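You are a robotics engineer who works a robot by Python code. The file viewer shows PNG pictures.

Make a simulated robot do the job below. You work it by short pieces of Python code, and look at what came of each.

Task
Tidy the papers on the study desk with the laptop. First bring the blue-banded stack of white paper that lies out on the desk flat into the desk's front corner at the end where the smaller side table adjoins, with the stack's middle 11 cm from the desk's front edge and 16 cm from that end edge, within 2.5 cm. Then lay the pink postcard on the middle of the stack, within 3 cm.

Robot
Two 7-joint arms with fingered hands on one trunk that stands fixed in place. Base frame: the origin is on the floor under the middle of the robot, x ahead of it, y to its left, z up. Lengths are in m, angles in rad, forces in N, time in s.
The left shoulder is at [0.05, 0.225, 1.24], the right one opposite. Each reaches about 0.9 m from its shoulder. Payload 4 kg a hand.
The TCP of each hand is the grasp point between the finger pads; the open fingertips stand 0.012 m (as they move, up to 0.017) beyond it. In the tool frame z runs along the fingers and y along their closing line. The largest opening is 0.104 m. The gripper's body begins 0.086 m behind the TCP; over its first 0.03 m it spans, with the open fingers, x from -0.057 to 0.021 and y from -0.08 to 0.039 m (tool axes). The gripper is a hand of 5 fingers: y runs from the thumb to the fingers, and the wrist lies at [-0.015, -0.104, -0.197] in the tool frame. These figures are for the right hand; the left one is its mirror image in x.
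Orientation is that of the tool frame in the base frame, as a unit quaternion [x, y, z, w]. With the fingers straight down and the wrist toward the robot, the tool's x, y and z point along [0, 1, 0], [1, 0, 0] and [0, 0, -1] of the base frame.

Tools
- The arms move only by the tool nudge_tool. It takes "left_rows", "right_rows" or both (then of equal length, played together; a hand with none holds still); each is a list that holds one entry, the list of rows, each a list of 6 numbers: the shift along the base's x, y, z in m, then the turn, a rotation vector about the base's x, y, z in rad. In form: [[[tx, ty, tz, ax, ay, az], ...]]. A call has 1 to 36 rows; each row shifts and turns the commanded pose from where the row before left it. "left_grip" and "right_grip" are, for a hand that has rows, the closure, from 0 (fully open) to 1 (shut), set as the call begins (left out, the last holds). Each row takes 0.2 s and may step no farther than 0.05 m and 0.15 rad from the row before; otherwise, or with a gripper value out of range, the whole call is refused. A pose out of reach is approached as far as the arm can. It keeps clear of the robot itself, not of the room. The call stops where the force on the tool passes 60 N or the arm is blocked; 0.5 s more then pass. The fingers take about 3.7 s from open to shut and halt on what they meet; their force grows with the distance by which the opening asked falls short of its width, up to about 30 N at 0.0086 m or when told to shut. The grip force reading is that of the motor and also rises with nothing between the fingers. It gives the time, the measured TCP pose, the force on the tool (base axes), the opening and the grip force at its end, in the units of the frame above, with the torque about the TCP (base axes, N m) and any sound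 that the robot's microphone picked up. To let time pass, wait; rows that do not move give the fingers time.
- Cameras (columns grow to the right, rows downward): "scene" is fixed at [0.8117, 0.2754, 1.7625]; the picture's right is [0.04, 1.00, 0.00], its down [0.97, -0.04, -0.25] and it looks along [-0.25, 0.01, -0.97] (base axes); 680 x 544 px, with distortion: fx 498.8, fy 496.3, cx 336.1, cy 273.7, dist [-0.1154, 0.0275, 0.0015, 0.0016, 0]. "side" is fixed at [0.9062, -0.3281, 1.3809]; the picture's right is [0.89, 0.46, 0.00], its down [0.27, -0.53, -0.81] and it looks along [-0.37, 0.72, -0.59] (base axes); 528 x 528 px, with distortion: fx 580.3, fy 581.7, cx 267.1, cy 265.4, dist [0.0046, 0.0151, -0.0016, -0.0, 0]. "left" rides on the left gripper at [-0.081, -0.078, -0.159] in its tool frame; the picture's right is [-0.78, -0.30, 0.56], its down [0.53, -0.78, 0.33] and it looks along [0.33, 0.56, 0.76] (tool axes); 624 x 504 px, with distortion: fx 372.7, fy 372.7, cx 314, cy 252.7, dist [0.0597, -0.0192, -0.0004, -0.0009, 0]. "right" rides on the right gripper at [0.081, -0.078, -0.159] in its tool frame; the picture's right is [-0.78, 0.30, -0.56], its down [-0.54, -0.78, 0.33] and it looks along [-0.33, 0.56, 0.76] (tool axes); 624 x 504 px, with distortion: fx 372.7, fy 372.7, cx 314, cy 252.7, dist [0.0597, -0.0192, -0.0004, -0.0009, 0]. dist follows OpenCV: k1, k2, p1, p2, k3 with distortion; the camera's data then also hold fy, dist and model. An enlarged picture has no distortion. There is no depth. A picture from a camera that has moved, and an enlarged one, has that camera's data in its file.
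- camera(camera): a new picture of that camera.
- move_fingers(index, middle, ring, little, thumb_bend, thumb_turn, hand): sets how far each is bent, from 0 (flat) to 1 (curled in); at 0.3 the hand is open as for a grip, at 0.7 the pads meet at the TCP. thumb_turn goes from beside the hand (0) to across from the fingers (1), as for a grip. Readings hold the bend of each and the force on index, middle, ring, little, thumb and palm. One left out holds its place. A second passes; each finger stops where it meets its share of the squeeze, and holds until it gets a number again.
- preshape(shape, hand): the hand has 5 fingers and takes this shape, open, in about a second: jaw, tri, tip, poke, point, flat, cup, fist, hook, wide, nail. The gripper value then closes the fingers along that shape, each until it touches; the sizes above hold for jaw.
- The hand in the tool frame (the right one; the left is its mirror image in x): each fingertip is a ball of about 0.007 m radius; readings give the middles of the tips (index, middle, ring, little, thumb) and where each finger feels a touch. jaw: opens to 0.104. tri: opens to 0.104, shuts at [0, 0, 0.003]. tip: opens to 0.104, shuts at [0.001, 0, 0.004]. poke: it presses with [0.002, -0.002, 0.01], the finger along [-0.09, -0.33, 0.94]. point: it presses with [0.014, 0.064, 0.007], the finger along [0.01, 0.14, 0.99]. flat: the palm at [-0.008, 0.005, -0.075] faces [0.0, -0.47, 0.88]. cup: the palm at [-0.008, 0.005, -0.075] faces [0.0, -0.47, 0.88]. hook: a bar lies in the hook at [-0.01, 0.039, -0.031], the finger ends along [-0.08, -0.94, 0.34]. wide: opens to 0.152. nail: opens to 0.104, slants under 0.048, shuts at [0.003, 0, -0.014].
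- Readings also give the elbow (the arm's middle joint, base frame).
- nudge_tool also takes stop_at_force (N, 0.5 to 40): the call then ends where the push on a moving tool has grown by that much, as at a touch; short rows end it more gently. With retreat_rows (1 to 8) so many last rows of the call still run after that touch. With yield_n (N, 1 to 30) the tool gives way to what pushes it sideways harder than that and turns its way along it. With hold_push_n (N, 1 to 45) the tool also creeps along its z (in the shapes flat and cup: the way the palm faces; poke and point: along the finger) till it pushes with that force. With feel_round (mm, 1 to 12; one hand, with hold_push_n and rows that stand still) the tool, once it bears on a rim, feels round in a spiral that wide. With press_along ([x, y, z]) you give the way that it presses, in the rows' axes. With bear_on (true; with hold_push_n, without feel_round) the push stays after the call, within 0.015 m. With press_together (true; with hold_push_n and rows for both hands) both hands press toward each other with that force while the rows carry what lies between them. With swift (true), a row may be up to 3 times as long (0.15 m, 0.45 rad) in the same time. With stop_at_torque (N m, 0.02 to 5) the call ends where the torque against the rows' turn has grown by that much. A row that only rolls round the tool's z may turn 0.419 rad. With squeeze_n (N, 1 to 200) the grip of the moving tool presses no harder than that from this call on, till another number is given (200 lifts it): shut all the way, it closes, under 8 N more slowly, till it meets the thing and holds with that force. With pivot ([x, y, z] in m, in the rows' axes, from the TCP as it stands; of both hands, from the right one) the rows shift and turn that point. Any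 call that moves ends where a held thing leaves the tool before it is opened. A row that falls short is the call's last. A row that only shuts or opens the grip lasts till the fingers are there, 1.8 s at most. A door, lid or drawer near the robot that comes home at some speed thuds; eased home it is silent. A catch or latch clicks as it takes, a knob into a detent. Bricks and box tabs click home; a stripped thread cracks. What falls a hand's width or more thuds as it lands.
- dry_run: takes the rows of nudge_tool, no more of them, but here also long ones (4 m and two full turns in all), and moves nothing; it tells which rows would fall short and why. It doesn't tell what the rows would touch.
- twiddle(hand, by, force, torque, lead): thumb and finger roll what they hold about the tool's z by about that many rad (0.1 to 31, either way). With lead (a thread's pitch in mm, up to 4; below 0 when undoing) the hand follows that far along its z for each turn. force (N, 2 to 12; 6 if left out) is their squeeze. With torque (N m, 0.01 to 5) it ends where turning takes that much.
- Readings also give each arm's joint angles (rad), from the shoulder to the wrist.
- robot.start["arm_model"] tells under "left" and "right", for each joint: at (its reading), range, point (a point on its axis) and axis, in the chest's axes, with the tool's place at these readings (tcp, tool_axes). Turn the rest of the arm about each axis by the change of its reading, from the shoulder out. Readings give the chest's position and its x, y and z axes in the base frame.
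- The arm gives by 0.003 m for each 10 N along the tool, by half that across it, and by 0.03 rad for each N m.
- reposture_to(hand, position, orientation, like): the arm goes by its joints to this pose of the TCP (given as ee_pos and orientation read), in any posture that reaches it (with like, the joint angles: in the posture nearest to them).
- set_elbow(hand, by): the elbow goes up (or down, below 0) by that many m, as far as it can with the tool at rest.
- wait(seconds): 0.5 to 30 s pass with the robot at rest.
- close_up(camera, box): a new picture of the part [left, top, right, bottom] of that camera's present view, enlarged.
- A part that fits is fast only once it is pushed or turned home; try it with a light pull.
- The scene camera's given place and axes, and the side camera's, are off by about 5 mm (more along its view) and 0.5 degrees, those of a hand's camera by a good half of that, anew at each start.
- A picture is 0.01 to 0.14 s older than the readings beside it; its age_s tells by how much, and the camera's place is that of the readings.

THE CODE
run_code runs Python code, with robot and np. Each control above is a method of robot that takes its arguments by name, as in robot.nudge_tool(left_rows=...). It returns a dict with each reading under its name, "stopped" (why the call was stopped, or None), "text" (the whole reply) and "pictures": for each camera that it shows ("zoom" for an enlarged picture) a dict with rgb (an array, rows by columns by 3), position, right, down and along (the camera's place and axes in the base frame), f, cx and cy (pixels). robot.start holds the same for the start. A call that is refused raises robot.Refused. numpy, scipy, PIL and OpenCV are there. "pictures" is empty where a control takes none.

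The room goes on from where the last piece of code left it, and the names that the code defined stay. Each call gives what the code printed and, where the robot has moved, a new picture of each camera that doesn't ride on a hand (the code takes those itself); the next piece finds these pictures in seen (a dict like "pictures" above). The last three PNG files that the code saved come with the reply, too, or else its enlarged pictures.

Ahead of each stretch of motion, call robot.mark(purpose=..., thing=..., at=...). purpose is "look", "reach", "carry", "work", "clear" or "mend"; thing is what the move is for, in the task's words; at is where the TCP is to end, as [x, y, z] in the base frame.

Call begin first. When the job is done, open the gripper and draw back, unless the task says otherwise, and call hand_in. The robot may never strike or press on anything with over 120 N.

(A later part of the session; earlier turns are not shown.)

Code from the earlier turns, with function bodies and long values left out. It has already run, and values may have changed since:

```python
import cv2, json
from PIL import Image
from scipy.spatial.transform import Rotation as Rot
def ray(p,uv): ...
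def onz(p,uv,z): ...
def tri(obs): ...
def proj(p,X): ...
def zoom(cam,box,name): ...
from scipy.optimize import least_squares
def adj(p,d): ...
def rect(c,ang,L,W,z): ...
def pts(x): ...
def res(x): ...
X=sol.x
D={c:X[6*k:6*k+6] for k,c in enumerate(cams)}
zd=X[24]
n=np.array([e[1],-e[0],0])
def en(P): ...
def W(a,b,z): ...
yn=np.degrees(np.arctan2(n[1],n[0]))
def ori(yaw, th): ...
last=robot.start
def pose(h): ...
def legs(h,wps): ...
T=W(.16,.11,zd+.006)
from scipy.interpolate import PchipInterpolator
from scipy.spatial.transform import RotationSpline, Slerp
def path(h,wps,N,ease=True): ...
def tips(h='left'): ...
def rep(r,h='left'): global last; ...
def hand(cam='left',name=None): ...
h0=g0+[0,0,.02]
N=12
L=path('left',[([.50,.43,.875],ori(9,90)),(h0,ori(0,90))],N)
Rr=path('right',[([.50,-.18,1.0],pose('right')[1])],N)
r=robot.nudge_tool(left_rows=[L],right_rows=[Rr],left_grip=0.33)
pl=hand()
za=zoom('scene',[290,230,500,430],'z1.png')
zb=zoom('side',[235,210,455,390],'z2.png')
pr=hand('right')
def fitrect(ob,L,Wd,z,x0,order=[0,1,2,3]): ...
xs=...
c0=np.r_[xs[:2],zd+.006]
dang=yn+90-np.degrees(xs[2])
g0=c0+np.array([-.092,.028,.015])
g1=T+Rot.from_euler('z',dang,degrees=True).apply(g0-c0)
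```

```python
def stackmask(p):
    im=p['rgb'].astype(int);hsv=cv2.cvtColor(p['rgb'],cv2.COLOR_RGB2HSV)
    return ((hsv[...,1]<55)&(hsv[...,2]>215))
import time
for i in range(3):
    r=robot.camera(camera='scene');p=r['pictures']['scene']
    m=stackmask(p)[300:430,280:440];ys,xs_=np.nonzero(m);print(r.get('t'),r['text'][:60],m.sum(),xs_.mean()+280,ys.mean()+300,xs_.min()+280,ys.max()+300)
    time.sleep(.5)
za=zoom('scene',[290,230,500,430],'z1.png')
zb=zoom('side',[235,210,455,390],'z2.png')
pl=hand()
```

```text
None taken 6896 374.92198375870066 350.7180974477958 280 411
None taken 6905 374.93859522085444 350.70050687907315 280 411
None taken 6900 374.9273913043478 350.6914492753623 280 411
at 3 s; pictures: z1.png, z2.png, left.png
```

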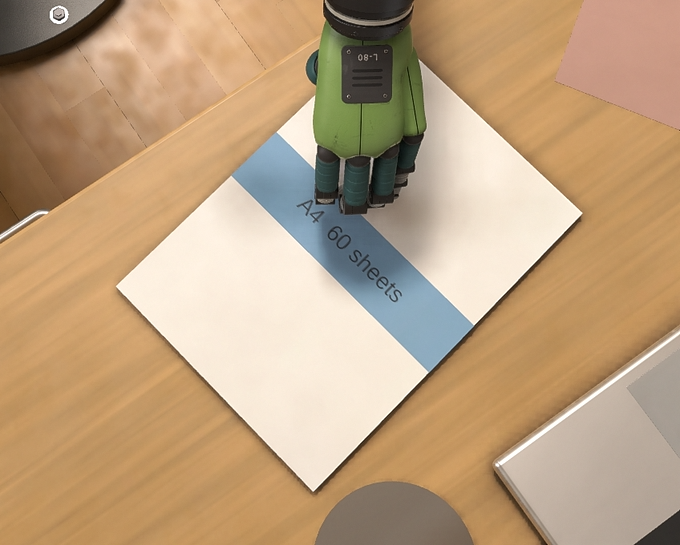

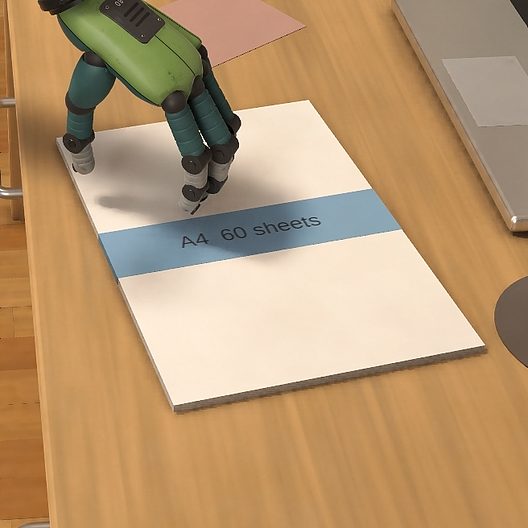

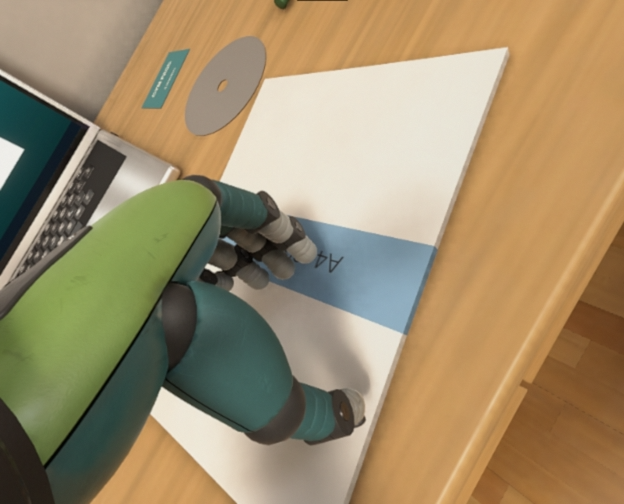

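```python
r=robot.wait(seconds=0.5);rep(r)
za=zoom('scene',[290,230,500,430],'z1.png')
zb=zoom('side',[235,210,455,390],'z2.png')
pl=hand()
```

```text
stopped None t 3.5
  ee_pos [0.5778, 0.3898, 0.8015]
  orientation [0.709, 0.706, -0.001, -0.002]
  wrist_force [-0.2, -0.8, 1.1]
  torque [0.01, 0.01, -0.01]
  width 0.0685
  gripper_force 0.1
  bend [0.43, 0.43, 0.43, 0.43, 0.44, 0.99]
  finger forces [0.1, 0.1, 0.0, 0.1, 0.0, 0.1]
  fingertips [[-0.0059, 0.043, 0.0042], [0.0108, 0.0429, 0.0043], [0.0269, 0.0429, -0.0002], [0.042, 0.0444, -0.0138], [-0.0001, -0.0425, 0.0032]]
  joint angles [0.267, 0.599, -0.127, 1.518, 0.567, -1.08, 0.082]
  elbow [0.1479, 0.418, 0.9656]
  extra {'left_mean force': [0.19, -0.11, 0.0], 'right_mean force': [-0.09, 0.01, 0.2]}
  tips e,n,z [[0.542, 0.1106, 0.7971], [0.5561, 0.1195, 0.797], [0.5697, 0.1281, 0.8016], [0.5816, 0.1375, 0.8152], [0.5926, 0.0415, 0.7985]]
at 3 s; pictures: scene, side, z1.png, z2.png, left.png
```

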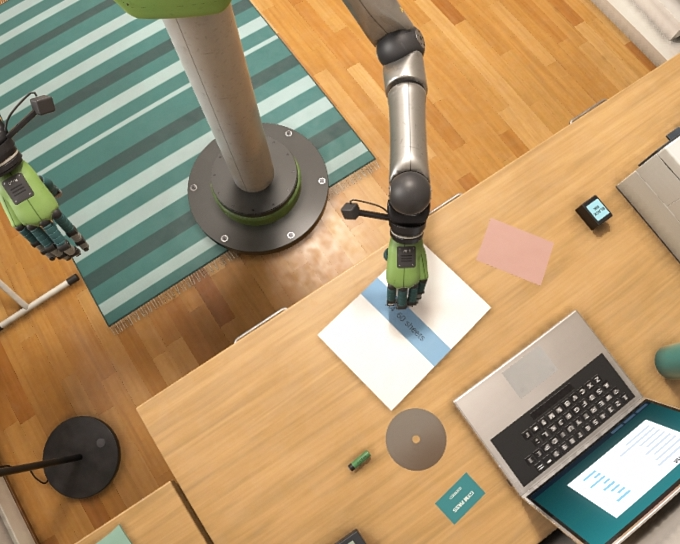

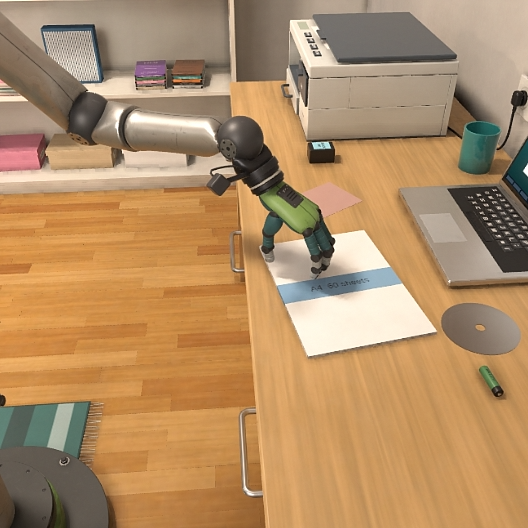

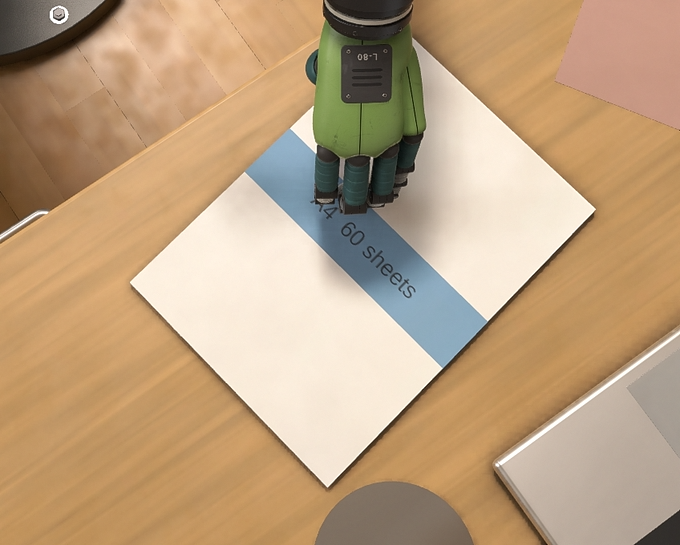

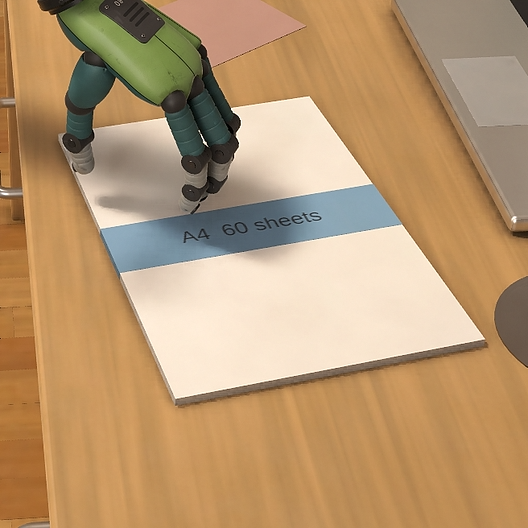

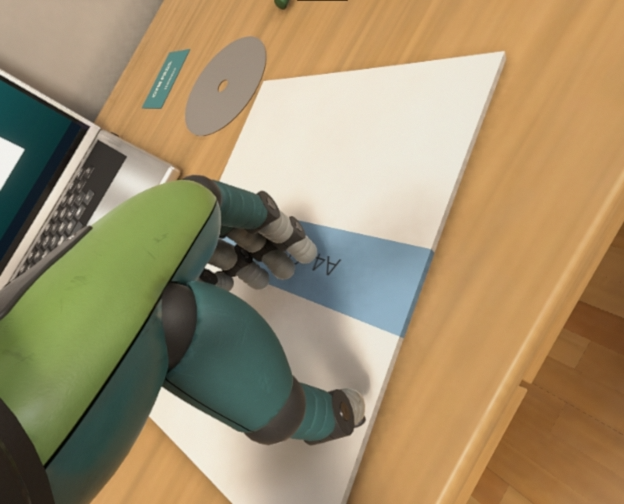

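```python
xs=fitrect([('scene',za,1,(595.5,208.5)),('scene',za,2,(328,487)),('scene',za,3,(130,283.5)),('side',zb,0,(58,134.5)),('side',zb,1,(310,96.5)),('side',zb,2,(486,340.5)),('side',zb,3,(175.5,399))],X[28],X[29],zd+.006,X[25:28])
print(za['age_s'],zb['age_s'],pl['age_s'])
print(xs,np.degrees(xs[2]),en(rect(xs[:2],xs[2],X[28],X[29],0)))
print('left cam',en(onz(pl,(504.5,51.5),zd+.006)),en(onz(pl,(262,81.5),zd+.006)))
c0=np.r_[xs[:2],zd+.006];dang=yn+90-np.degrees(xs[2])
g0=c0+np.array([-.092,.028,.015]);g1=T+Rot.from_euler('z',dang,degrees=True).apply(g0-c0);print(g0,g1,dang)
```

```text
resid [ 0.   0.7 -0.2  0.8 -0.6 -0.9  0.  -0.3 -0.6 -0.1  0.1 -1.2  0.3  0.3]
0.063 0.095 0.039
[0.6571 0.4176 2.3087] 132.28002402812243 [[0.6785 0.0302 0.    ]
 [0.7155 0.2365 0.    ]
 [0.4242 0.2887 0.    ]
 [0.3872 0.0823 0.    ]]
left cam [0.3826 0.0841 0.7653] [0.4213 0.2978 0.7653]
[0.5651 0.4456 0.7803] [0.7377 0.1037 0.7803] -10.148675675490011
at 3 s; pictures: none, as the robot has not moved
```

```python
robot.mark(purpose='reach',thing='blue-banded stack of white paper',at=[g0[0],g0[1],0.776])
r=robot.nudge_tool(left_rows=[path('left',[([.568,.432,.796],ori(0,89.7)),([g0[0],g0[1],.785],ori(0,89.4))],5)]);rep(r)
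r=robot.nudge_tool(left_rows=[[[0,0,-.002,0,0,0]]*8],stop_at_force=3);rep(r)
pl=hand()
```

```text
stopped None t 4.8
  ee_pos [0.5648, 0.4478, 0.7843]
  orientation [0.707, 0.707, 0.004, 0.006]
  wrist_force [0.5, 0.4, 0.4]
  torque [-0.01, 0.01, -0.02]
  width 0.0685
  gripper_force 0.1
  bend [0.43, 0.43, 0.43, 0.43, 0.44, 0.99]
  finger forces [0.0, 0.0, 0.1, 0.0, 0.0, 0.0]
  fingertips [[-0.0059, 0.043, 0.0042], [0.0108, 0.0429, 0.0043], [0.0269, 0.0429, -0.0002], [0.042, 0.0444, -0.0138], [-0.0001, -0.0425, 0.0032]]
  joint angles [0.213, 0.663, -0.066, 1.438, 0.686, -0.979, -0.035]
  elbow [0.1307, 0.4374, 0.9752]
  extra {"left joints allow a turn about the tool's z of": [1.571, -2.793]}
  tips e,n,z [[0.5981, 0.1306, 0.7807], [0.6123, 0.1394, 0.7806], [0.6259, 0.148, 0.785], [0.6381, 0.1571, 0.7986], [0.6485, 0.0613, 0.7805]]
stopped stopped in row 6 (left hand): the force on the tool changed by as much as was asked; the commanded pose now lies on the row's line, as far along as the tool got t 6.5
  ee_pos [0.5657, 0.4469, 0.7782]
  orientation [0.707, 0.707, 0.004, 0.006]
  wrist_force [0.5, 0.1, 0.3]
  torque [-0.03, 0.03, -0.01]
  width 0.0684
  gripper_force 0.1
  bend [0.43, 0.43, 0.43, 0.43, 0.44, 0.99]
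  finger forces [0.1, 0.2, 0.0, 0.1, 0.6, 0.1]
  fingertips [[-0.0059, 0.043, 0.0042], [0.0108, 0.0429, 0.0043], [0.0269, 0.0429, -0.0002], [0.042, 0.0444, -0.0138], [-0.0001, -0.0425, 0.0032]]
  joint angles [0.215, 0.658, -0.072, 1.419, 0.686, -0.963, -0.042]
  elbow [0.1263, 0.4382, 0.9767]
  extra {'left_touch': [None, None, None, None, [-0.0046, -0.0472, 0.0117]], "left joints allow a turn about the tool's z of": [1.571, -2.618], 'stopped in row 6 (left hand)': "the force on the tool changed by as much as was asked; the commanded pose now lies on the row's line, as far along as the tool got"}
  tips e,n,z [[0.5968, 0.1309, 0.7746], [0.611, 0.1397, 0.7745], [0.6247, 0.1482, 0.7789], [0.6368, 0.1574, 0.7925], [0.6472, 0.0616, 0.7744]]
at 6 s; pictures: scene, side, left.png
```

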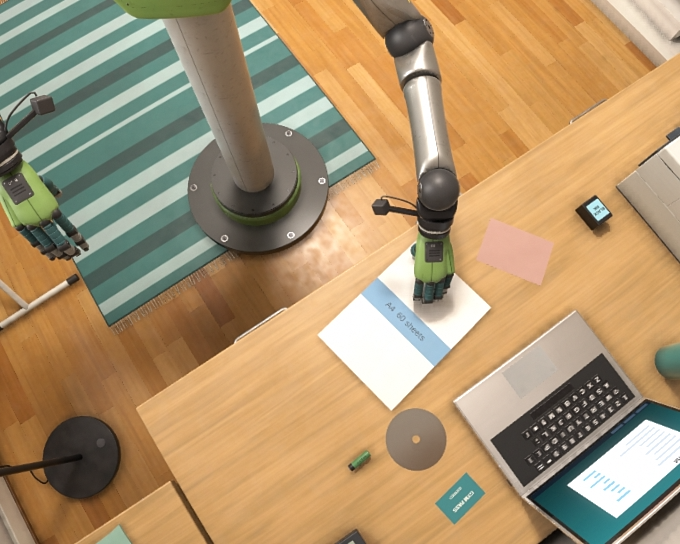

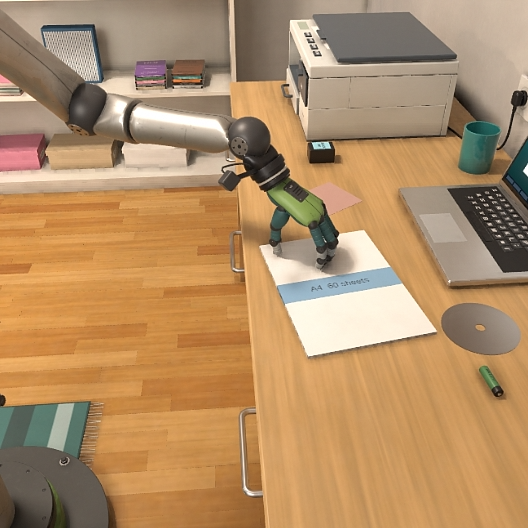

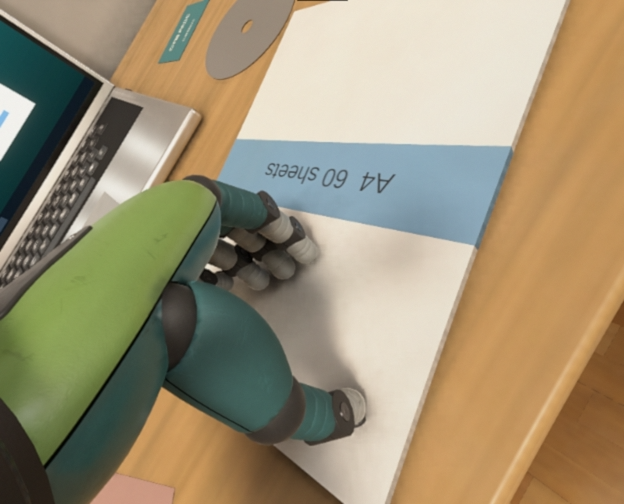

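```python
p_s,R_s=pose('left');Rz=Rot.from_euler('z',dang,degrees=True)
p_e=T+Rz.apply(p_s-c0);R_e=Rz*R_s
robot.mark(purpose='work',thing='blue-banded stack of white paper',at=p_e.tolist())
f=0.09
rows=[[0]*6]*3+[[*((p_e-p_s)*f*w),0,0,np.radians(dang)*f*w] for w in(.15,.25,.3,.3)]
r=robot.nudge_tool(left_rows=[[list(map(float,x)) for x in rows]],hold_push_n=10,bear_on=True);rep(r)
pl=hand()
```

```text
stopped None t 8.4
  ee_pos [0.582, 0.4173, 0.7781]
  orientation [0.711, 0.704, 0.006, 0.001]
  wrist_force [-2.0, 3.5, 10.0]
  torque [0.02, 0.22, -0.03]
  width 0.0691
  gripper_force 0.0
  bend [0.43, 0.43, 0.43, 0.43, 0.43, 0.99]
  finger forces [0.0, 3.3, 0.1, 0.0, 6.7, 0.1]
  fingertips [[-0.0059, 0.043, 0.0042], [0.0117, 0.0422, 0.0045], [0.0269, 0.0429, -0.0002], [0.042, 0.0444, -0.0138], [-0.0001, -0.0425, 0.0032]]
  joint angles [0.267, 0.607, -0.119, 1.414, 0.613, -0.986, -0.003]
  elbow [0.1437, 0.4224, 0.9653]
  extra {'left_still pressing with': 10, 'left_touch': [None, [0.0074, 0.0428, 0.0117], None, None, [-0.0035, -0.0486, 0.0107]], "left joints allow a turn about the tool's z of": [1.571, -2.618]}
  tips e,n,z [[0.5628, 0.1287, 0.7743], [0.578, 0.1376, 0.7741], [0.5905, 0.1463, 0.7789], [0.6023, 0.1556, 0.7926], [0.6139, 0.0599, 0.7745]]
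at 8 s; pictures: scene, side, left.png
```

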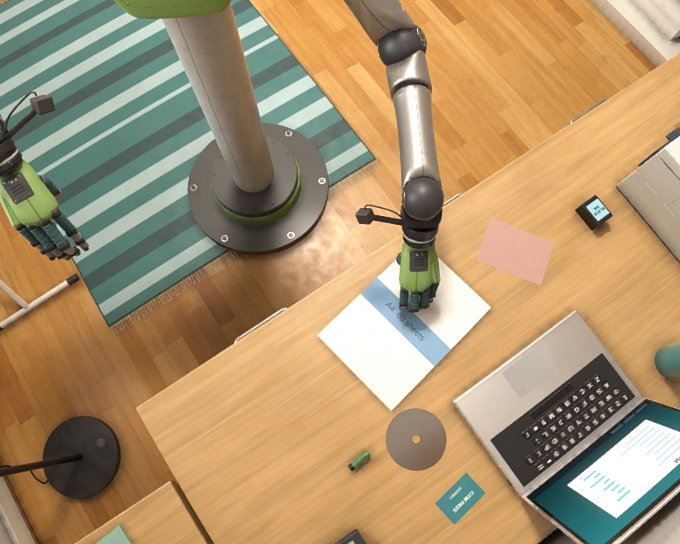

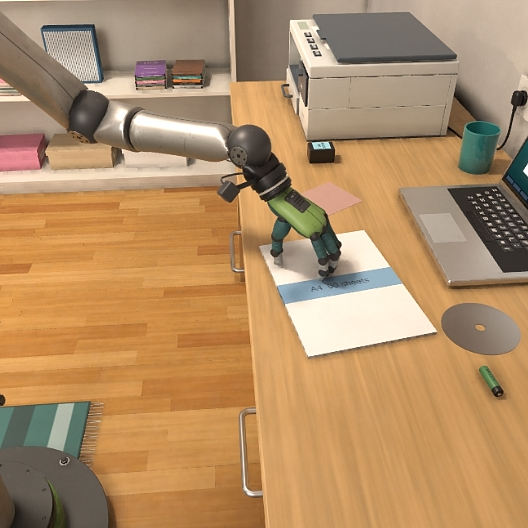

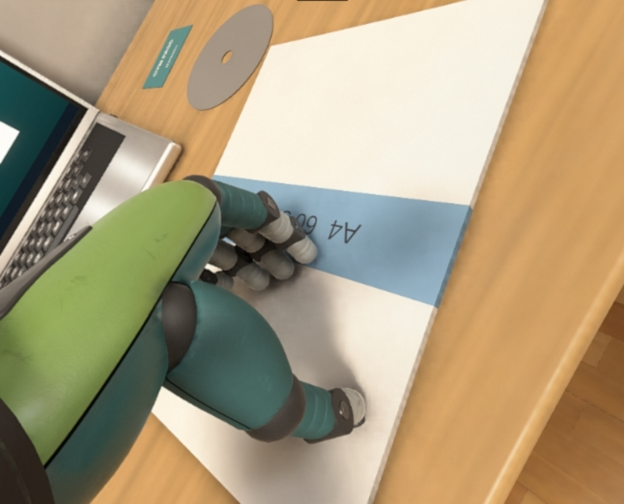

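```python
robot.mark(purpose='mend',thing='blue-banded stack of white paper',at=[.548,.407,.78])
r=robot.nudge_tool(left_rows=[path('left',[([.580,.417,.789],ori(-1,89)),([.548,.407,.796],ori(0,82))],5)]);rep(r)
r=robot.preshape(shape='flat',hand='left');rep(r)
pl=hand()
zb=zoom('side',[200,110,420,330],'z2.png')
```

```text
stopped None t 9.8
  ee_pos [0.5465, 0.4058, 0.7889]
  orientation [0.707, 0.704, 0.05, 0.053]
  wrist_force [0.4, 0.6, 0.1]
  torque [0.0, 0.02, 0.0]
  width 0.07
  gripper_force 0.1
  bend [0.43, 0.43, 0.43, 0.43, 0.43, 0.99]
  finger forces [0.0, 0.1, 0.1, 0.0, 0.0, 0.1]
  fingertips [[-0.0059, 0.043, 0.0042], [0.0117, 0.0418, 0.004], [0.0269, 0.0429, -0.0002], [0.042, 0.0444, -0.0138], [-0.0012, -0.042, 0.0032]]
  joint angles [0.052, 0.618, -0.019, 1.632, 0.581, -0.871, 0.061]
  elbow [0.0856, 0.4262, 0.956]
  extra {"left joints allow a turn about the tool's z of": [3.142, -3.665]}
  tips e,n,z [[0.572, 0.0928, 0.791], [0.5876, 0.1012, 0.791], [0.6002, 0.1097, 0.7952], [0.6132, 0.1174, 0.8088], [0.6211, 0.0241, 0.7796]]
stopped None t 10.7
  ee_pos [0.5468, 0.4059, 0.7889]
  orientation [0.707, 0.704, 0.049, 0.052]
  wrist_force [-0.3, 0.0, 0.0]
  torque [0.06, 0.0, 0.02]
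  width 0.0959
  gripper_force 0.0
  bend [0.03, 0.05, 0.05, 0.06, 0.34, 0.19]
  finger forces [0.1, 0.1, 0.2, 0.1, 0.0, 0.0]
  fingertips [[-0.0118, 0.0936, -0.0222], [0.011, 0.1002, -0.0136], [0.0324, 0.0917, -0.0178], [0.0536, 0.073, -0.0332], [-0.0473, 0.0532, -0.0449]]
  joint angles [0.054, 0.618, -0.019, 1.63, 0.583, -0.873, 0.061]
  elbow [0.0856, 0.4262, 0.956]
  extra {}
  tips e,n,z [[0.5423, 0.1291, 0.8243], [0.5574, 0.1479, 0.8166], [0.5803, 0.1517, 0.8195], [0.6093, 0.1456, 0.8319], [0.5355, 0.0736, 0.8411]]
at 11 s; pictures: scene, side, left.png, z2.png
```

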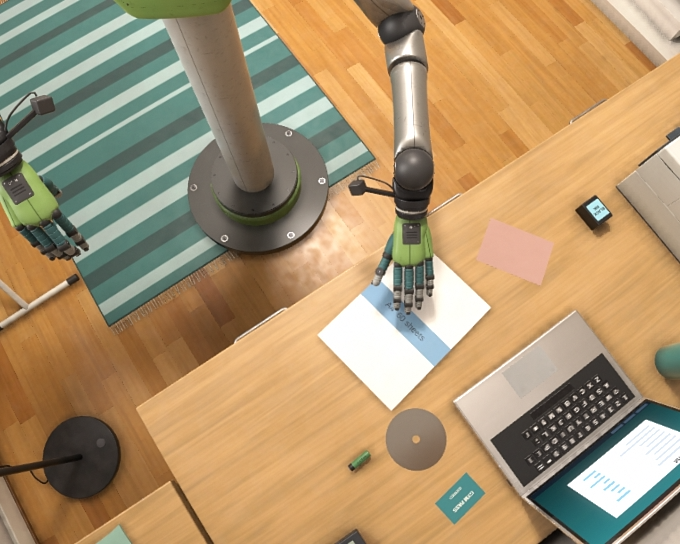

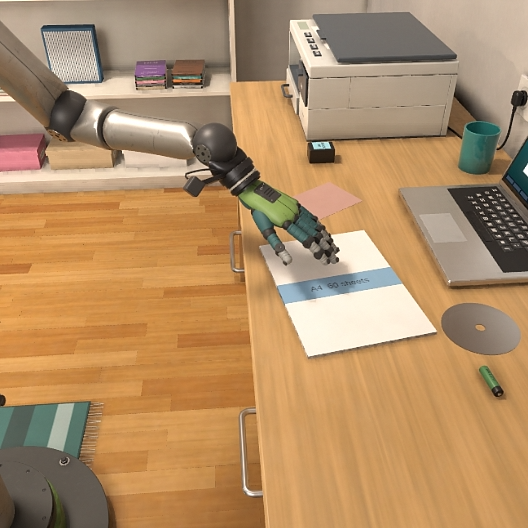

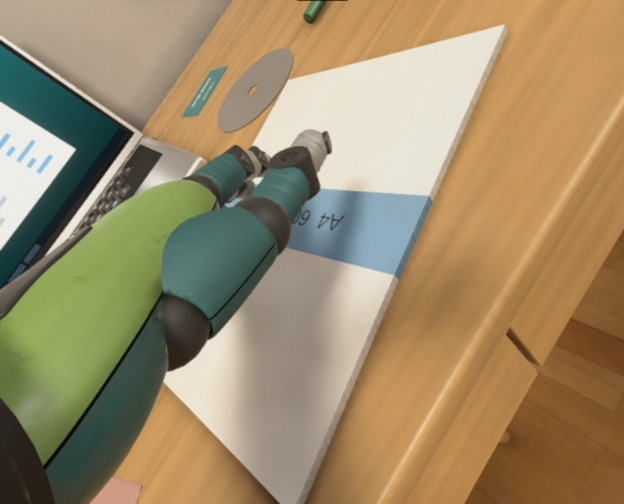

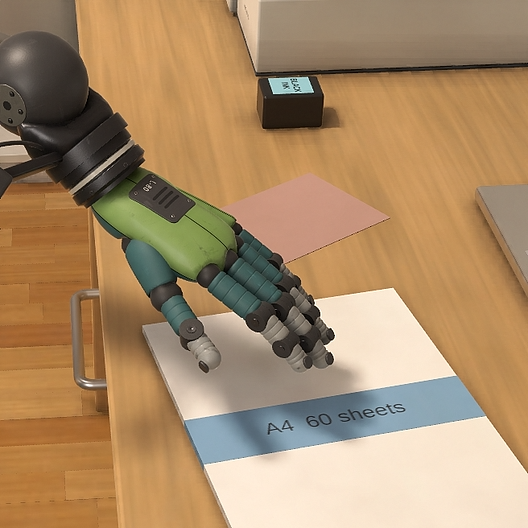

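```python
Rf=ori(0,75);tm=np.array([.011,.103,-.017])
q=np.array([c0[0]-.008,c0[1]+.004,.766+.007+.012])-Rf.apply(tm)
robot.mark(purpose='reach',thing='blue-banded stack of white paper',at=(q-[0,0,.012]).tolist())
r=robot.nudge_tool(left_rows=[path('left',[(q,Rf)],5)]);rep(r)
p_s,R_s=pose('left');p_e=T+Rz.apply(p_s-c0)-[0,0,.016]
print(robot.dry_run(left_rows=[legs('left',[(p_e,Rz*R_s),(p_e+[.012,-.004,0],Rz*R_s)])])['text'])
zb=zoom('side',[180,130,400,350],'z2.png')
```

```text
stopped None t 12.2
  ee_pos [0.5531, 0.4108, 0.7432]
  orientation [0.7, 0.702, 0.09, 0.093]
  wrist_force [0.6, -0.2, -0.5]
  torque [0.0, 0.03, -0.05]
  width 0.0
  gripper_force 0.1
  bend [0.0, 0.0, 0.0, 0.0, 0.32, 0.0]
  finger forces [0.0, 0.0, 0.1, 0.0, 0.1, 0.1]
  fingertips [[-0.0116, 0.0957, -0.024], [0.0114, 0.1061, -0.0185], [0.0335, 0.0983, -0.0243], [0.055, 0.0758, -0.0365], [-0.04, 0.0562, -0.0466]]
  joint angles [0.014, 0.565, -0.031, 1.499, 0.588, -0.604, -0.021]
  elbow [0.0719, 0.4119, 0.9439]
  extra {"left joints allow a turn about the tool's z of": [2.967, -1.222]}
  tips e,n,z [[0.5455, 0.1349, 0.791], [0.5589, 0.1568, 0.7883], [0.5824, 0.1609, 0.7918], [0.6139, 0.1512, 0.7977], [0.5447, 0.0826, 0.8028]]
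every row is in reach
left fingertips at the last pose, as now bent (base frame): [[0.816, 0.04, 0.774], [0.83, 0.061, 0.772], [0.825, 0.084, 0.775], [0.805, 0.11, 0.781], [0.768, 0.02, 0.787]]
at 12 s; pictures: scene, side, z2.png
```

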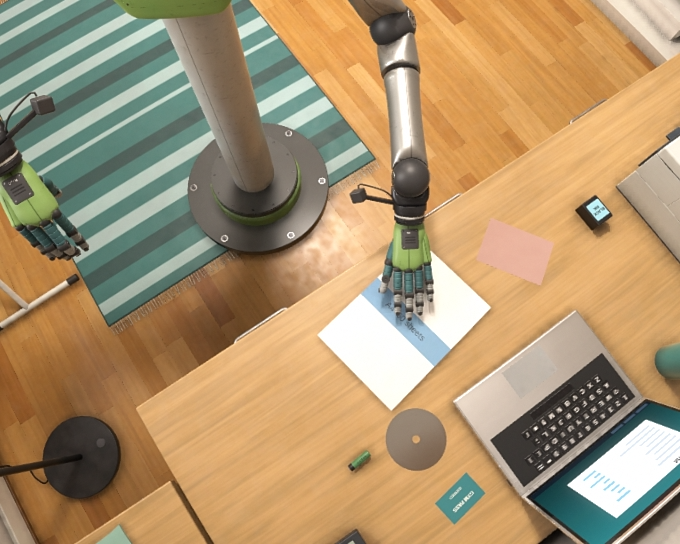

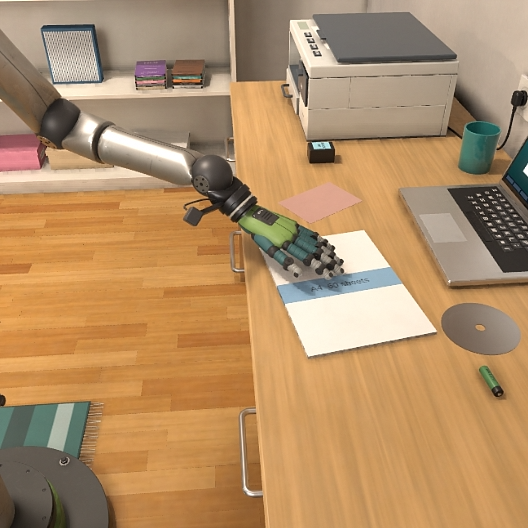

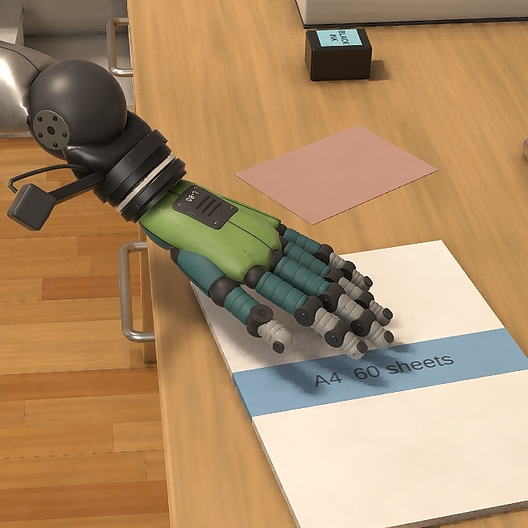

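```python
r=robot.move_fingers(index=.058,middle=.03,ring=.062,little=.14,hand='left');rep(r);print(r['left_shape'])
```

```text
stopped None t 13.1
  ee_pos [0.5531, 0.4107, 0.7434]
  orientation [0.7, 0.702, 0.09, 0.093]
  wrist_force [-0.5, -0.3, 1.0]
  torque [-0.03, 0.01, 0.04]
  width 0.0384
  gripper_force 0.0
  bend [0.05, 0.03, 0.06, 0.14, 0.32, 0.0]
  finger forces [0.1, 0.0, 0.1, 0.0, 0.1, 0.0]
  fingertips [[-0.0115, 0.0909, -0.0189], [0.0105, 0.1014, -0.0151], [0.0323, 0.0912, -0.0177], [0.0513, 0.0663, -0.0263], [-0.04, 0.0562, -0.0466]]
  joint angles [0.016, 0.565, -0.031, 1.501, 0.588, -0.606, -0.021]
  elbow [0.0746, 0.4139, 0.9437]
  extra {'left_mean force': [0.04, 0.12, -0.02], 'right_mean force': [-0.08, -0.01, 0.01]}
  tips e,n,z [[0.5472, 0.1321, 0.7851], [0.56, 0.1532, 0.784], [0.584, 0.1558, 0.7838], [0.6141, 0.1436, 0.7856], [0.5446, 0.0826, 0.803]]
fingers
at 13 s; pictures: scene, side
```

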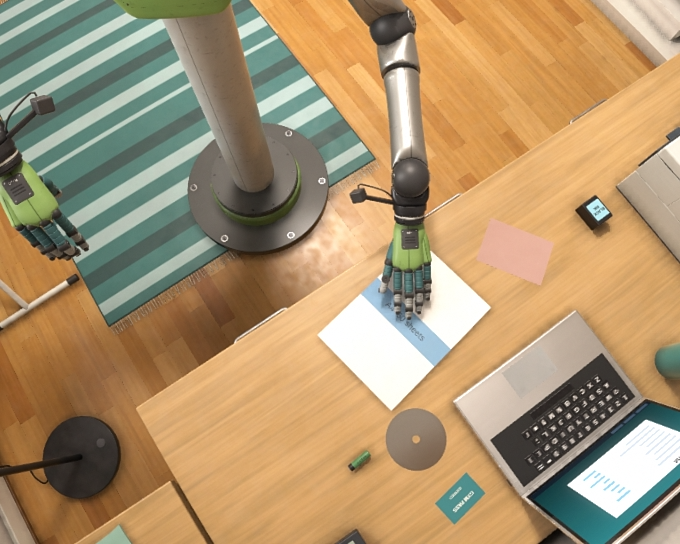

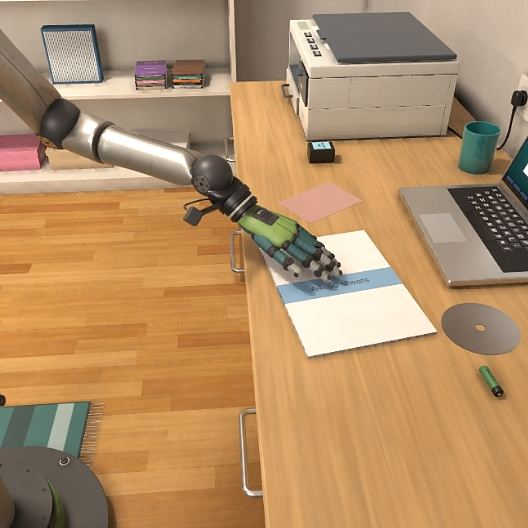

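```python
r=robot.nudge_tool(left_rows=[[[0,0,-.005,0,0,0],[0,0,-.0035,0,0,0],[0,0,-.002,0,0,0]]]);rep(r)
p_s,R_s=pose('left');p_e=T+Rz.apply(p_s-c0);R_e=Rz*R_s
robot.mark(purpose='work',thing='blue-banded stack of white paper',at=p_e.tolist())
f=0.09
rows=[[0]*6]*4+[[*((p_e-p_s)*f*w),0,0,np.radians(dang)*f*w] for w in(.15,.25,.3,.3)]
r=robot.nudge_tool(left_rows=[[list(map(float,x)) for x in rows]],hold_push_n=9,press_along=[0,0,-1],bear_on=True);rep(r)
pl=hand()
```

```text
stopped None t 14.0
  ee_pos [0.5551, 0.4109, 0.731]
  orientation [0.7, 0.702, 0.09, 0.093]
  wrist_force [-0.2, -0.5, 0.1]
  torque [-0.01, -0.1, 0.02]
  width 0.0384
  gripper_force 0.2
  bend [0.05, 0.03, 0.06, 0.14, 0.32, 0.0]
  finger forces [0.1, 0.3, 0.4, 0.0, 0.0, 0.1]
  fingertips [[-0.0115, 0.0909, -0.0189], [0.0105, 0.1014, -0.0151], [0.0319, 0.0918, -0.0181], [0.0513, 0.0663, -0.0263], [-0.04, 0.0562, -0.0466]]
  joint angles [0.019, 0.559, -0.044, 1.464, 0.595, -0.572, -0.037]
  elbow [0.0769, 0.4101, 0.9464]
  extra {'left_touch': [None, None, [0.0322, 0.0893, -0.012], None, None], "left joints allow a turn about the tool's z of": [2.967, -1.047]}
  tips e,n,z [[0.5463, 0.1339, 0.7727], [0.5591, 0.155, 0.7716], [0.5825, 0.1578, 0.7719], [0.6132, 0.1454, 0.7732], [0.5437, 0.0844, 0.7906]]
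stopped None t 16.1
  ee_pos [0.5695, 0.382, 0.7274]
  orientation [0.702, 0.697, 0.101, 0.102]
  wrist_force [-2.8, 1.4, 7.2]
  torque [0.08, -0.66, 0.2]
  width 0.0376
  gripper_force 3.5
  bend [0.0, 0.01, 0.04, 0.14, 0.32, 0.01]
  finger forces [0.0, 4.0, 2.4, 0.5, 0.0, 0.1]
  fingertips [[-0.0132, 0.0936, -0.0213], [0.0128, 0.1041, -0.0159], [0.0274, 0.0922, -0.0192], [0.0513, 0.0663, -0.0263], [-0.04, 0.0562, -0.0466]]
  joint angles [0.056, 0.487, -0.063, 1.445, 0.51, -0.553, -0.023]
  elbow [0.0879, 0.3839, 0.9333]
  extra {'left_still pressing with': 9, 'left_touch': [None, [0.0128, 0.1025, -0.0106], [0.027, 0.0915, -0.0138], [0.0513, 0.0658, -0.0224], None], "left joints allow a turn about the tool's z of": [2.967, -0.873]}
  tips e,n,z [[0.5116, 0.1298, 0.7744], [0.5273, 0.1535, 0.7722], [0.5462, 0.151, 0.772], [0.5808, 0.1412, 0.7714], [0.5122, 0.0791, 0.7881]]
at 16 s; pictures: scene, side, left.png
```

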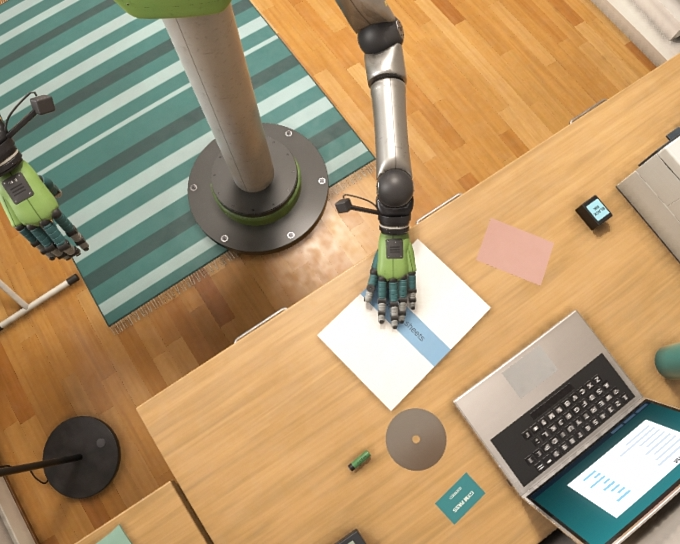

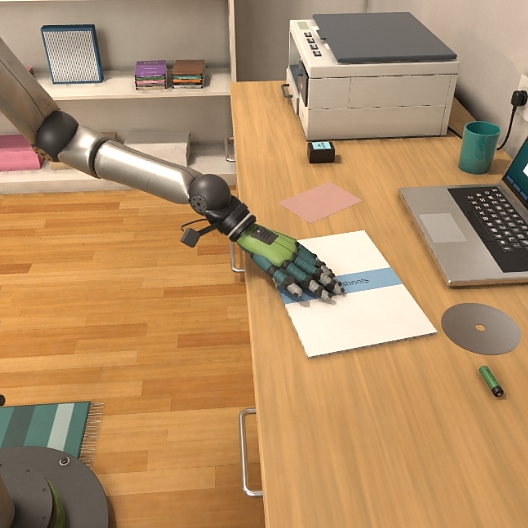

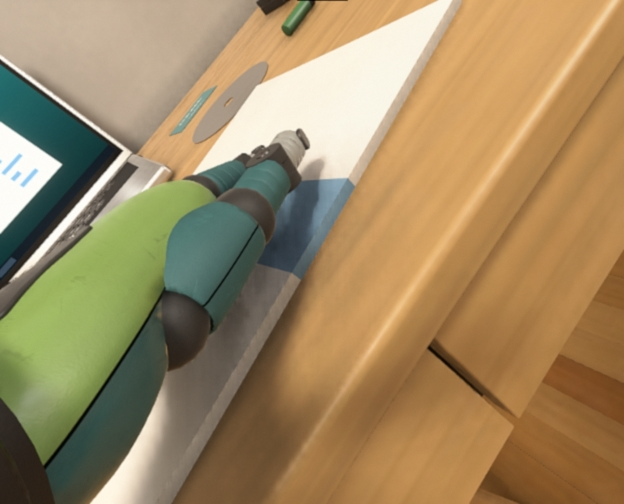

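```python
print(r['text'])
za=zoom('scene',[290,230,500,430],'z1.png')
zb=zoom('side',[235,210,455,390],'z2.png')
zc=zoom('side',[270,170,370,230],'z3.png')
```

```text
t: 16.1
left_ee_pos: [0.5695, 0.382, 0.7274]
left_orientation: [0.702, 0.697, 0.101, 0.102]
left_wrist_force: [-2.8, 1.4, 7.2]
left_still pressing with: 9
left_torque: [0.08, -0.66, 0.2]
left_width: 0.0376
left_gripper_force: 3.5
left_shape: fingers
left_bend: [0.0, 0.01, 0.04, 0.14, 0.32, 0.01]
left_finger forces: [0.0, 4.0, 2.4, 0.5, 0.0, 0.1]
left_fingertips: [[-0.0132, 0.0936, -0.0213], [0.0128, 0.1041, -0.0159], [0.0274, 0.0922, -0.0192], [0.0513, 0.0663, -0.0263], [-0.04, 0.0562, -0.0466]]
left_touch: [-, [0.0128, 0.1025, -0.0106], [0.027, 0.0915, -0.0138], [0.0513, 0.0658, -0.0224], -]
left_joint angles: [0.056, 0.487, -0.063, 1.445, 0.51, -0.553, -0.023]
left_elbow: [0.0879, 0.3839, 0.9333]
right_ee_pos: [0.4988, -0.1789, 1.0005]
right_orientation: [0.512, 0.859, 0.0, 0.0]
right_wrist_force: [0.0, -0.3, 0.5]
right_torque: [0.01, 0.02, 0.02]
right_width: 0.1036
right_gripper_force: 0.1
right_shape: jaw
right_bend: [0.3, 0.3, 0.3, 0.3, 0.3, 0.97]
right_finger forces: [0.0, 0.0, 0.0, 0.0, 0.0, 0.1]
right_fingertips: [[0.0052, 0.058, 0.0025], [-0.0108, 0.0589, 0.0042], [-0.0286, 0.0597, -0.0002], [-0.0432, 0.0569, -0.0186], [-0.0004, -0.059, 0.0023]]
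right_joint angles: [0.749, 0.866, -0.703, 2.121, 0.937, -1.379, 0.433]
right_elbow: [0.2217, -0.4829, 1.0784]
left joints allow a turn about the tool's z of: [2.967, -0.873]
chest position: [-0.0001, 0.0004, 1.2391]
chest axes: [[1.0, 0.0, 0.0004], [0.0, 1.0, 0.0], [-0.0004, 0.0, 1.0]]
at 16 s; pictures: z1.png, z2.png, z3.png
```

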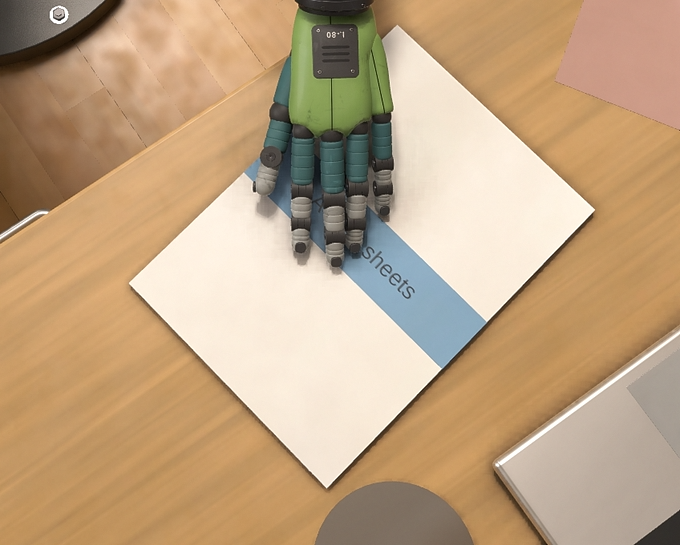

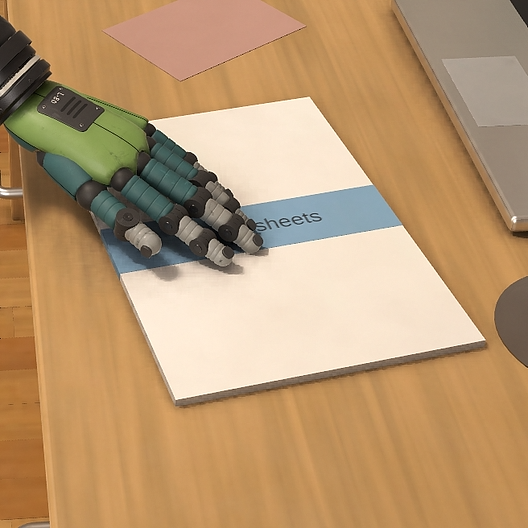

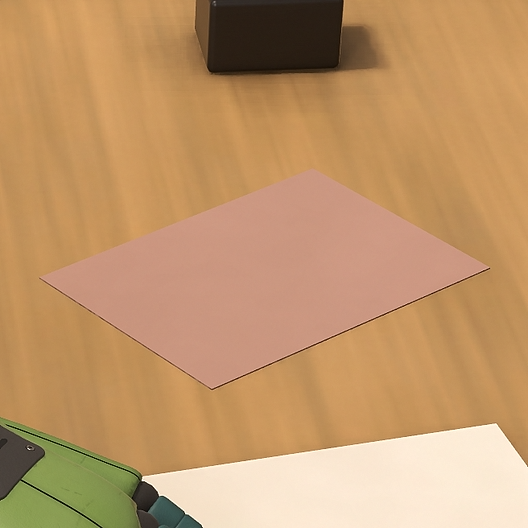

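```python
xs=fitrect([('scene',za,0,(397.5,25.5)),('scene',za,1,(594.5,209.5)),('scene',za,2,(327,488)),('scene',za,3,(128.5,284.5)),('side',zb,1,(310.5,97)),('side',zb,2,(486,341)),('side',zb,3,(175.5,400))],X[28],X[29],zd+.006,X[25:28])
c0=np.r_[xs[:2],0];a0=np.degrees(xs[2])
def pusher(c,a,gap,z):
    u=np.array([np.cos(np.radians(a)),np.sin(np.radians(a)),0])
    return np.r_[c[:2],z]+u*(.1485+.009+gap),ori(a-90+1.5,89.6)
q0,Q0=pusher(c0,a0,.010,.802);q1,Q1=pusher(T,yn+90,0,.772);q2,_=pusher(T+.01*n,yn+90,-.01,.770)
print(q0,en(q0),q1)
print(robot.dry_run(left_rows=[legs('left',[(q0,Q0),(q0-[0,0,.03],Q0),(q1,Q1),(q2,Q1)])])['text'])
```

```text
resid [-0.7 -0.8  0.3  0.8 -0.4  0.6  0.  -1.4 -0.4  0.1  0.6 -0.7  0.5  0.2]
[0.5452 0.5411 0.802 ] [0.7154 0.1303 0.802 ] [0.7396 0.1933 0.772 ]
every row is in reach
left fingertips at the last pose, as now bent (base frame): [[0.839, 0.229, 0.785], [0.833, 0.257, 0.779], [0.816, 0.263, 0.782], [0.781, 0.268, 0.79], [0.823, 0.187, 0.811]]
at 16 s; pictures: scene, side
```

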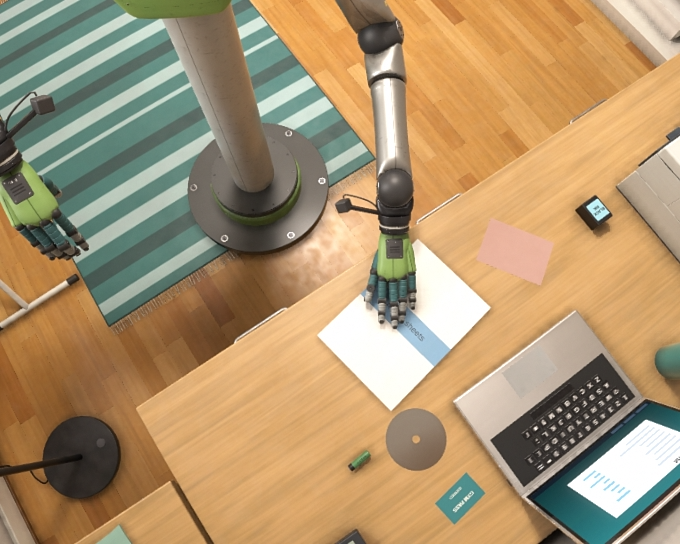

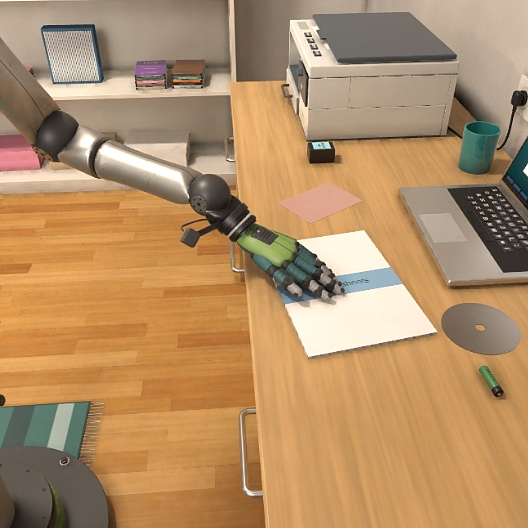

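```python
robot.mark(purpose='mend',thing='blue-banded stack of white paper',at=[q0[0],q0[1],.772])
p,R=pose('left')
r=robot.nudge_tool(left_rows=[path('left',[(p+[0,0,.025],R),([.555,.47,.797],ori(22,84)),(q0+[0,0,.003],Q0)],10)]);rep(r)
r=robot.preshape(shape='jaw',hand='left');rep(r)
pl=hand()
```

```text
stopped None t 18.6
  ee_pos [0.5444, 0.5414, 0.7999]
  orientation [0.397, 0.918, -0.008, 0.0]
  wrist_force [-0.1, 1.3, 0.3]
  torque [0.03, -0.02, 0.01]
  width 0.0385
  gripper_force 0.1
  bend [0.05, 0.03, 0.06, 0.14, 0.33, 0.04]
  finger forces [0.1, 0.1, 0.0, 0.0, 0.0, 0.1]
  fingertips [[-0.0106, 0.0913, -0.018], [0.0102, 0.103, -0.015], [0.0319, 0.0909, -0.017], [0.0513, 0.0663, -0.0263], [-0.04, 0.0562, -0.0466]]
  joint angles [0.257, 0.478, 0.216, 1.424, 0.105, -1.227, 0.513]
  elbow [0.1459, 0.3884, 0.947]
  extra {"left joints allow a turn about the tool's z of": [1.92, -1.745]}
  tips e,n,z [[0.7234, 0.2217, 0.8166], [0.746, 0.2291, 0.8133], [0.765, 0.2131, 0.8154], [0.7794, 0.1854, 0.8249], [0.6881, 0.1933, 0.8459]]
stopped None t 19.5
  ee_pos [0.5448, 0.5401, 0.799]
  orientation [0.397, 0.918, -0.008, 0.0]
  wrist_force [0.2, 0.1, -0.4]
  torque [0.0, -0.01, 0.03]
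  width 0.0971
  gripper_force 0.1
  bend [0.31, 0.28, 0.29, 0.27, 0.32, 0.93]
  finger forces [0.0, 0.0, 0.1, 0.1, 0.0, 0.0]
  fingertips [[-0.0064, 0.0589, 0.0024], [0.0107, 0.0622, 0.0041], [0.0278, 0.0608, 0.0001], [0.0435, 0.0587, -0.0194], [-0.0056, -0.0543, 0.0049]]
  joint angles [0.257, 0.478, 0.215, 1.424, 0.105, -1.227, 0.513]
  elbow [0.1459, 0.3884, 0.947]
  extra {}
  tips e,n,z [[0.7198, 0.1885, 0.7958], [0.7372, 0.1884, 0.7939], [0.7537, 0.1838, 0.7978], [0.7689, 0.179, 0.8173], [0.6988, 0.0772, 0.7949]]
at 19 s; pictures: scene, side, left.png
```

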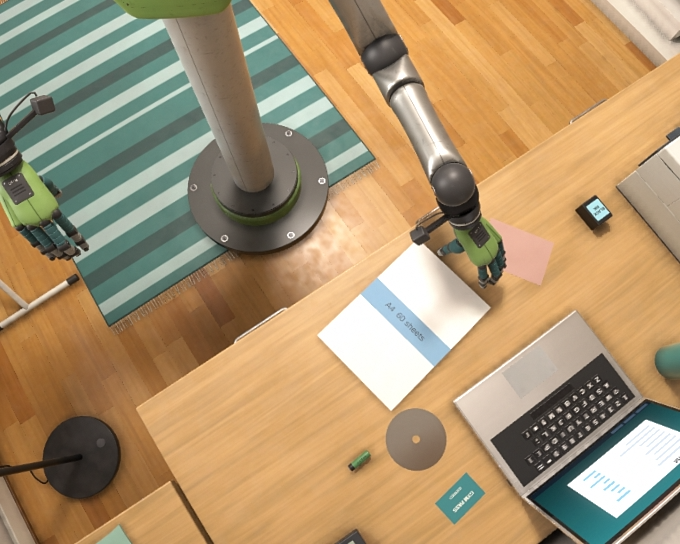

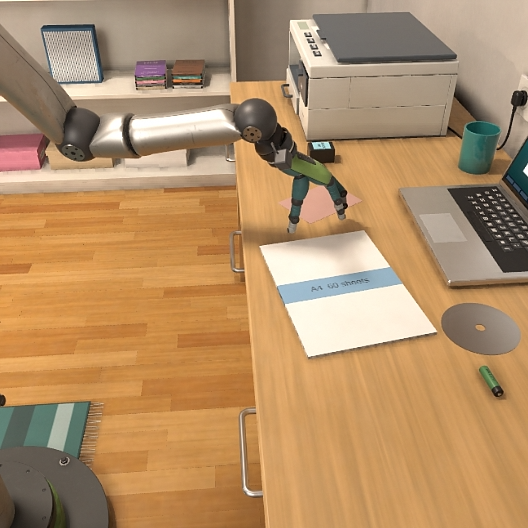

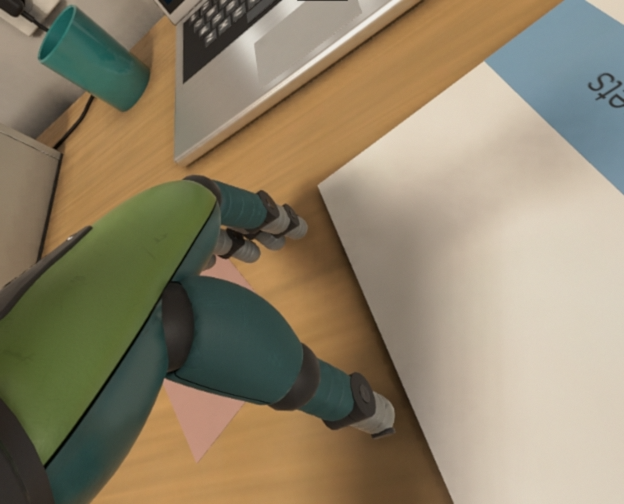

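```python
print('corner by hand cam',en(onz(pl,(318,185),.766)))
def pusher(c,a,gap,z):
    u=np.array([np.cos(np.radians(a)),np.sin(np.radians(a)),0])
    return np.r_[c[:2],z]+u*(.1485+.009+gap),ori(a-90+1.5,90.5)*Rot.from_euler('y',3.5,degrees=True)
q,Q=pusher(c0,a0,.009,.778)
print(Q.apply([[-.0058,.0587,.009],[.0112,.0588,.0107],[0,-.062,.0106]]))
assert Q.apply([-1,0,0])[2]<0
robot.mark(purpose='reach',thing='blue-banded stack of white paper',at=[q[0],q[1],.771])
r=robot.nudge_tool(left_rows=[path('left',[(q,Q)],4)]);rep(r)
r=robot.nudge_tool(left_rows=[[[0,0,-.0015,0,0,0]]*8],stop_at_force=2);rep(r)
pl=hand()
```

```text
corner by hand cam [0.7158 0.2393 0.766 ]
[[ 0.046   0.0367 -0.0098]
 [ 0.0343  0.0491 -0.0105]
 [-0.0453 -0.0424 -0.01  ]]
stopped None t 20.8
  ee_pos [0.5453, 0.5394, 0.7802]
  orientation [0.393, 0.919, 0.006, -0.032]
  wrist_force [0.0, -0.1, 0.3]
  torque [-0.02, 0.01, 0.01]
  width 0.0956
  gripper_force 0.1
  bend [0.32, 0.3, 0.3, 0.34, 0.34, 0.97]
  finger forces [0.0, 0.0, 0.0, 0.0, 0.0, 0.0]
  fingertips [[-0.0058, 0.0579, 0.0022], [0.0098, 0.058, 0.0037], [0.028, 0.0602, 0.0001], [0.0417, 0.0542, -0.0174], [0.0003, -0.0591, 0.0021]]
  joint angles [0.274, 0.464, 0.171, 1.365, 0.028, -1.208, 0.534]
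  elbow [0.1525, 0.3876, 0.9482]
  extra {"left joints allow a turn about the tool's z of": [1.92, -1.745]}
  tips e,n,z [[0.72, 0.1873, 0.7768], [0.7354, 0.1843, 0.7763], [0.7534, 0.1829, 0.781], [0.7645, 0.1748, 0.7994], [0.7025, 0.0715, 0.779]]
stopped stopped in row 7 (left hand): the force on the tool changed by as much as was asked; the commanded pose now lies on the row's line, as far along as the tool got t 22.7
  ee_pos [0.5472, 0.5402, 0.7723]
  orientation [0.393, 0.919, 0.006, -0.032]
  wrist_force [-1.1, -0.6, 1.6]
  torque [0.04, -0.04, 0.02]
  width 0.0954
  gripper_force 0.1
  bend [0.32, 0.3, 0.3, 0.34, 0.34, 0.97]
  finger forces [0.1, 0.9, 0.0, 0.0, 0.0, 0.1]
  fingertips [[-0.0058, 0.0579, 0.0022], [0.0098, 0.058, 0.0037], [0.028, 0.0602, 0.0001], [0.0417, 0.0542, -0.0174], [0.0003, -0.0591, 0.0021]]
  joint angles [0.274, 0.457, 0.168, 1.346, 0.021, -1.187, 0.539]
  elbow [0.1544, 0.3791, 0.9448]
  extra {'left_touch': [None, [0.0067, 0.0629, 0.0109], None, None, None], "left joints allow a turn about the tool's z of": [1.745, -1.571], 'stopped in row 7 (left hand)': "the force on the tool changed by as much as was asked; the commanded pose now lies on the row's line, as far along as the tool got"}
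  tips e,n,z [[0.7197, 0.1894, 0.7689], [0.735, 0.1863, 0.7684], [0.7531, 0.1849, 0.7731], [0.7642, 0.1768, 0.7915], [0.7021, 0.0736, 0.7711]]
at 23 s; pictures: scene, side, left.png
```

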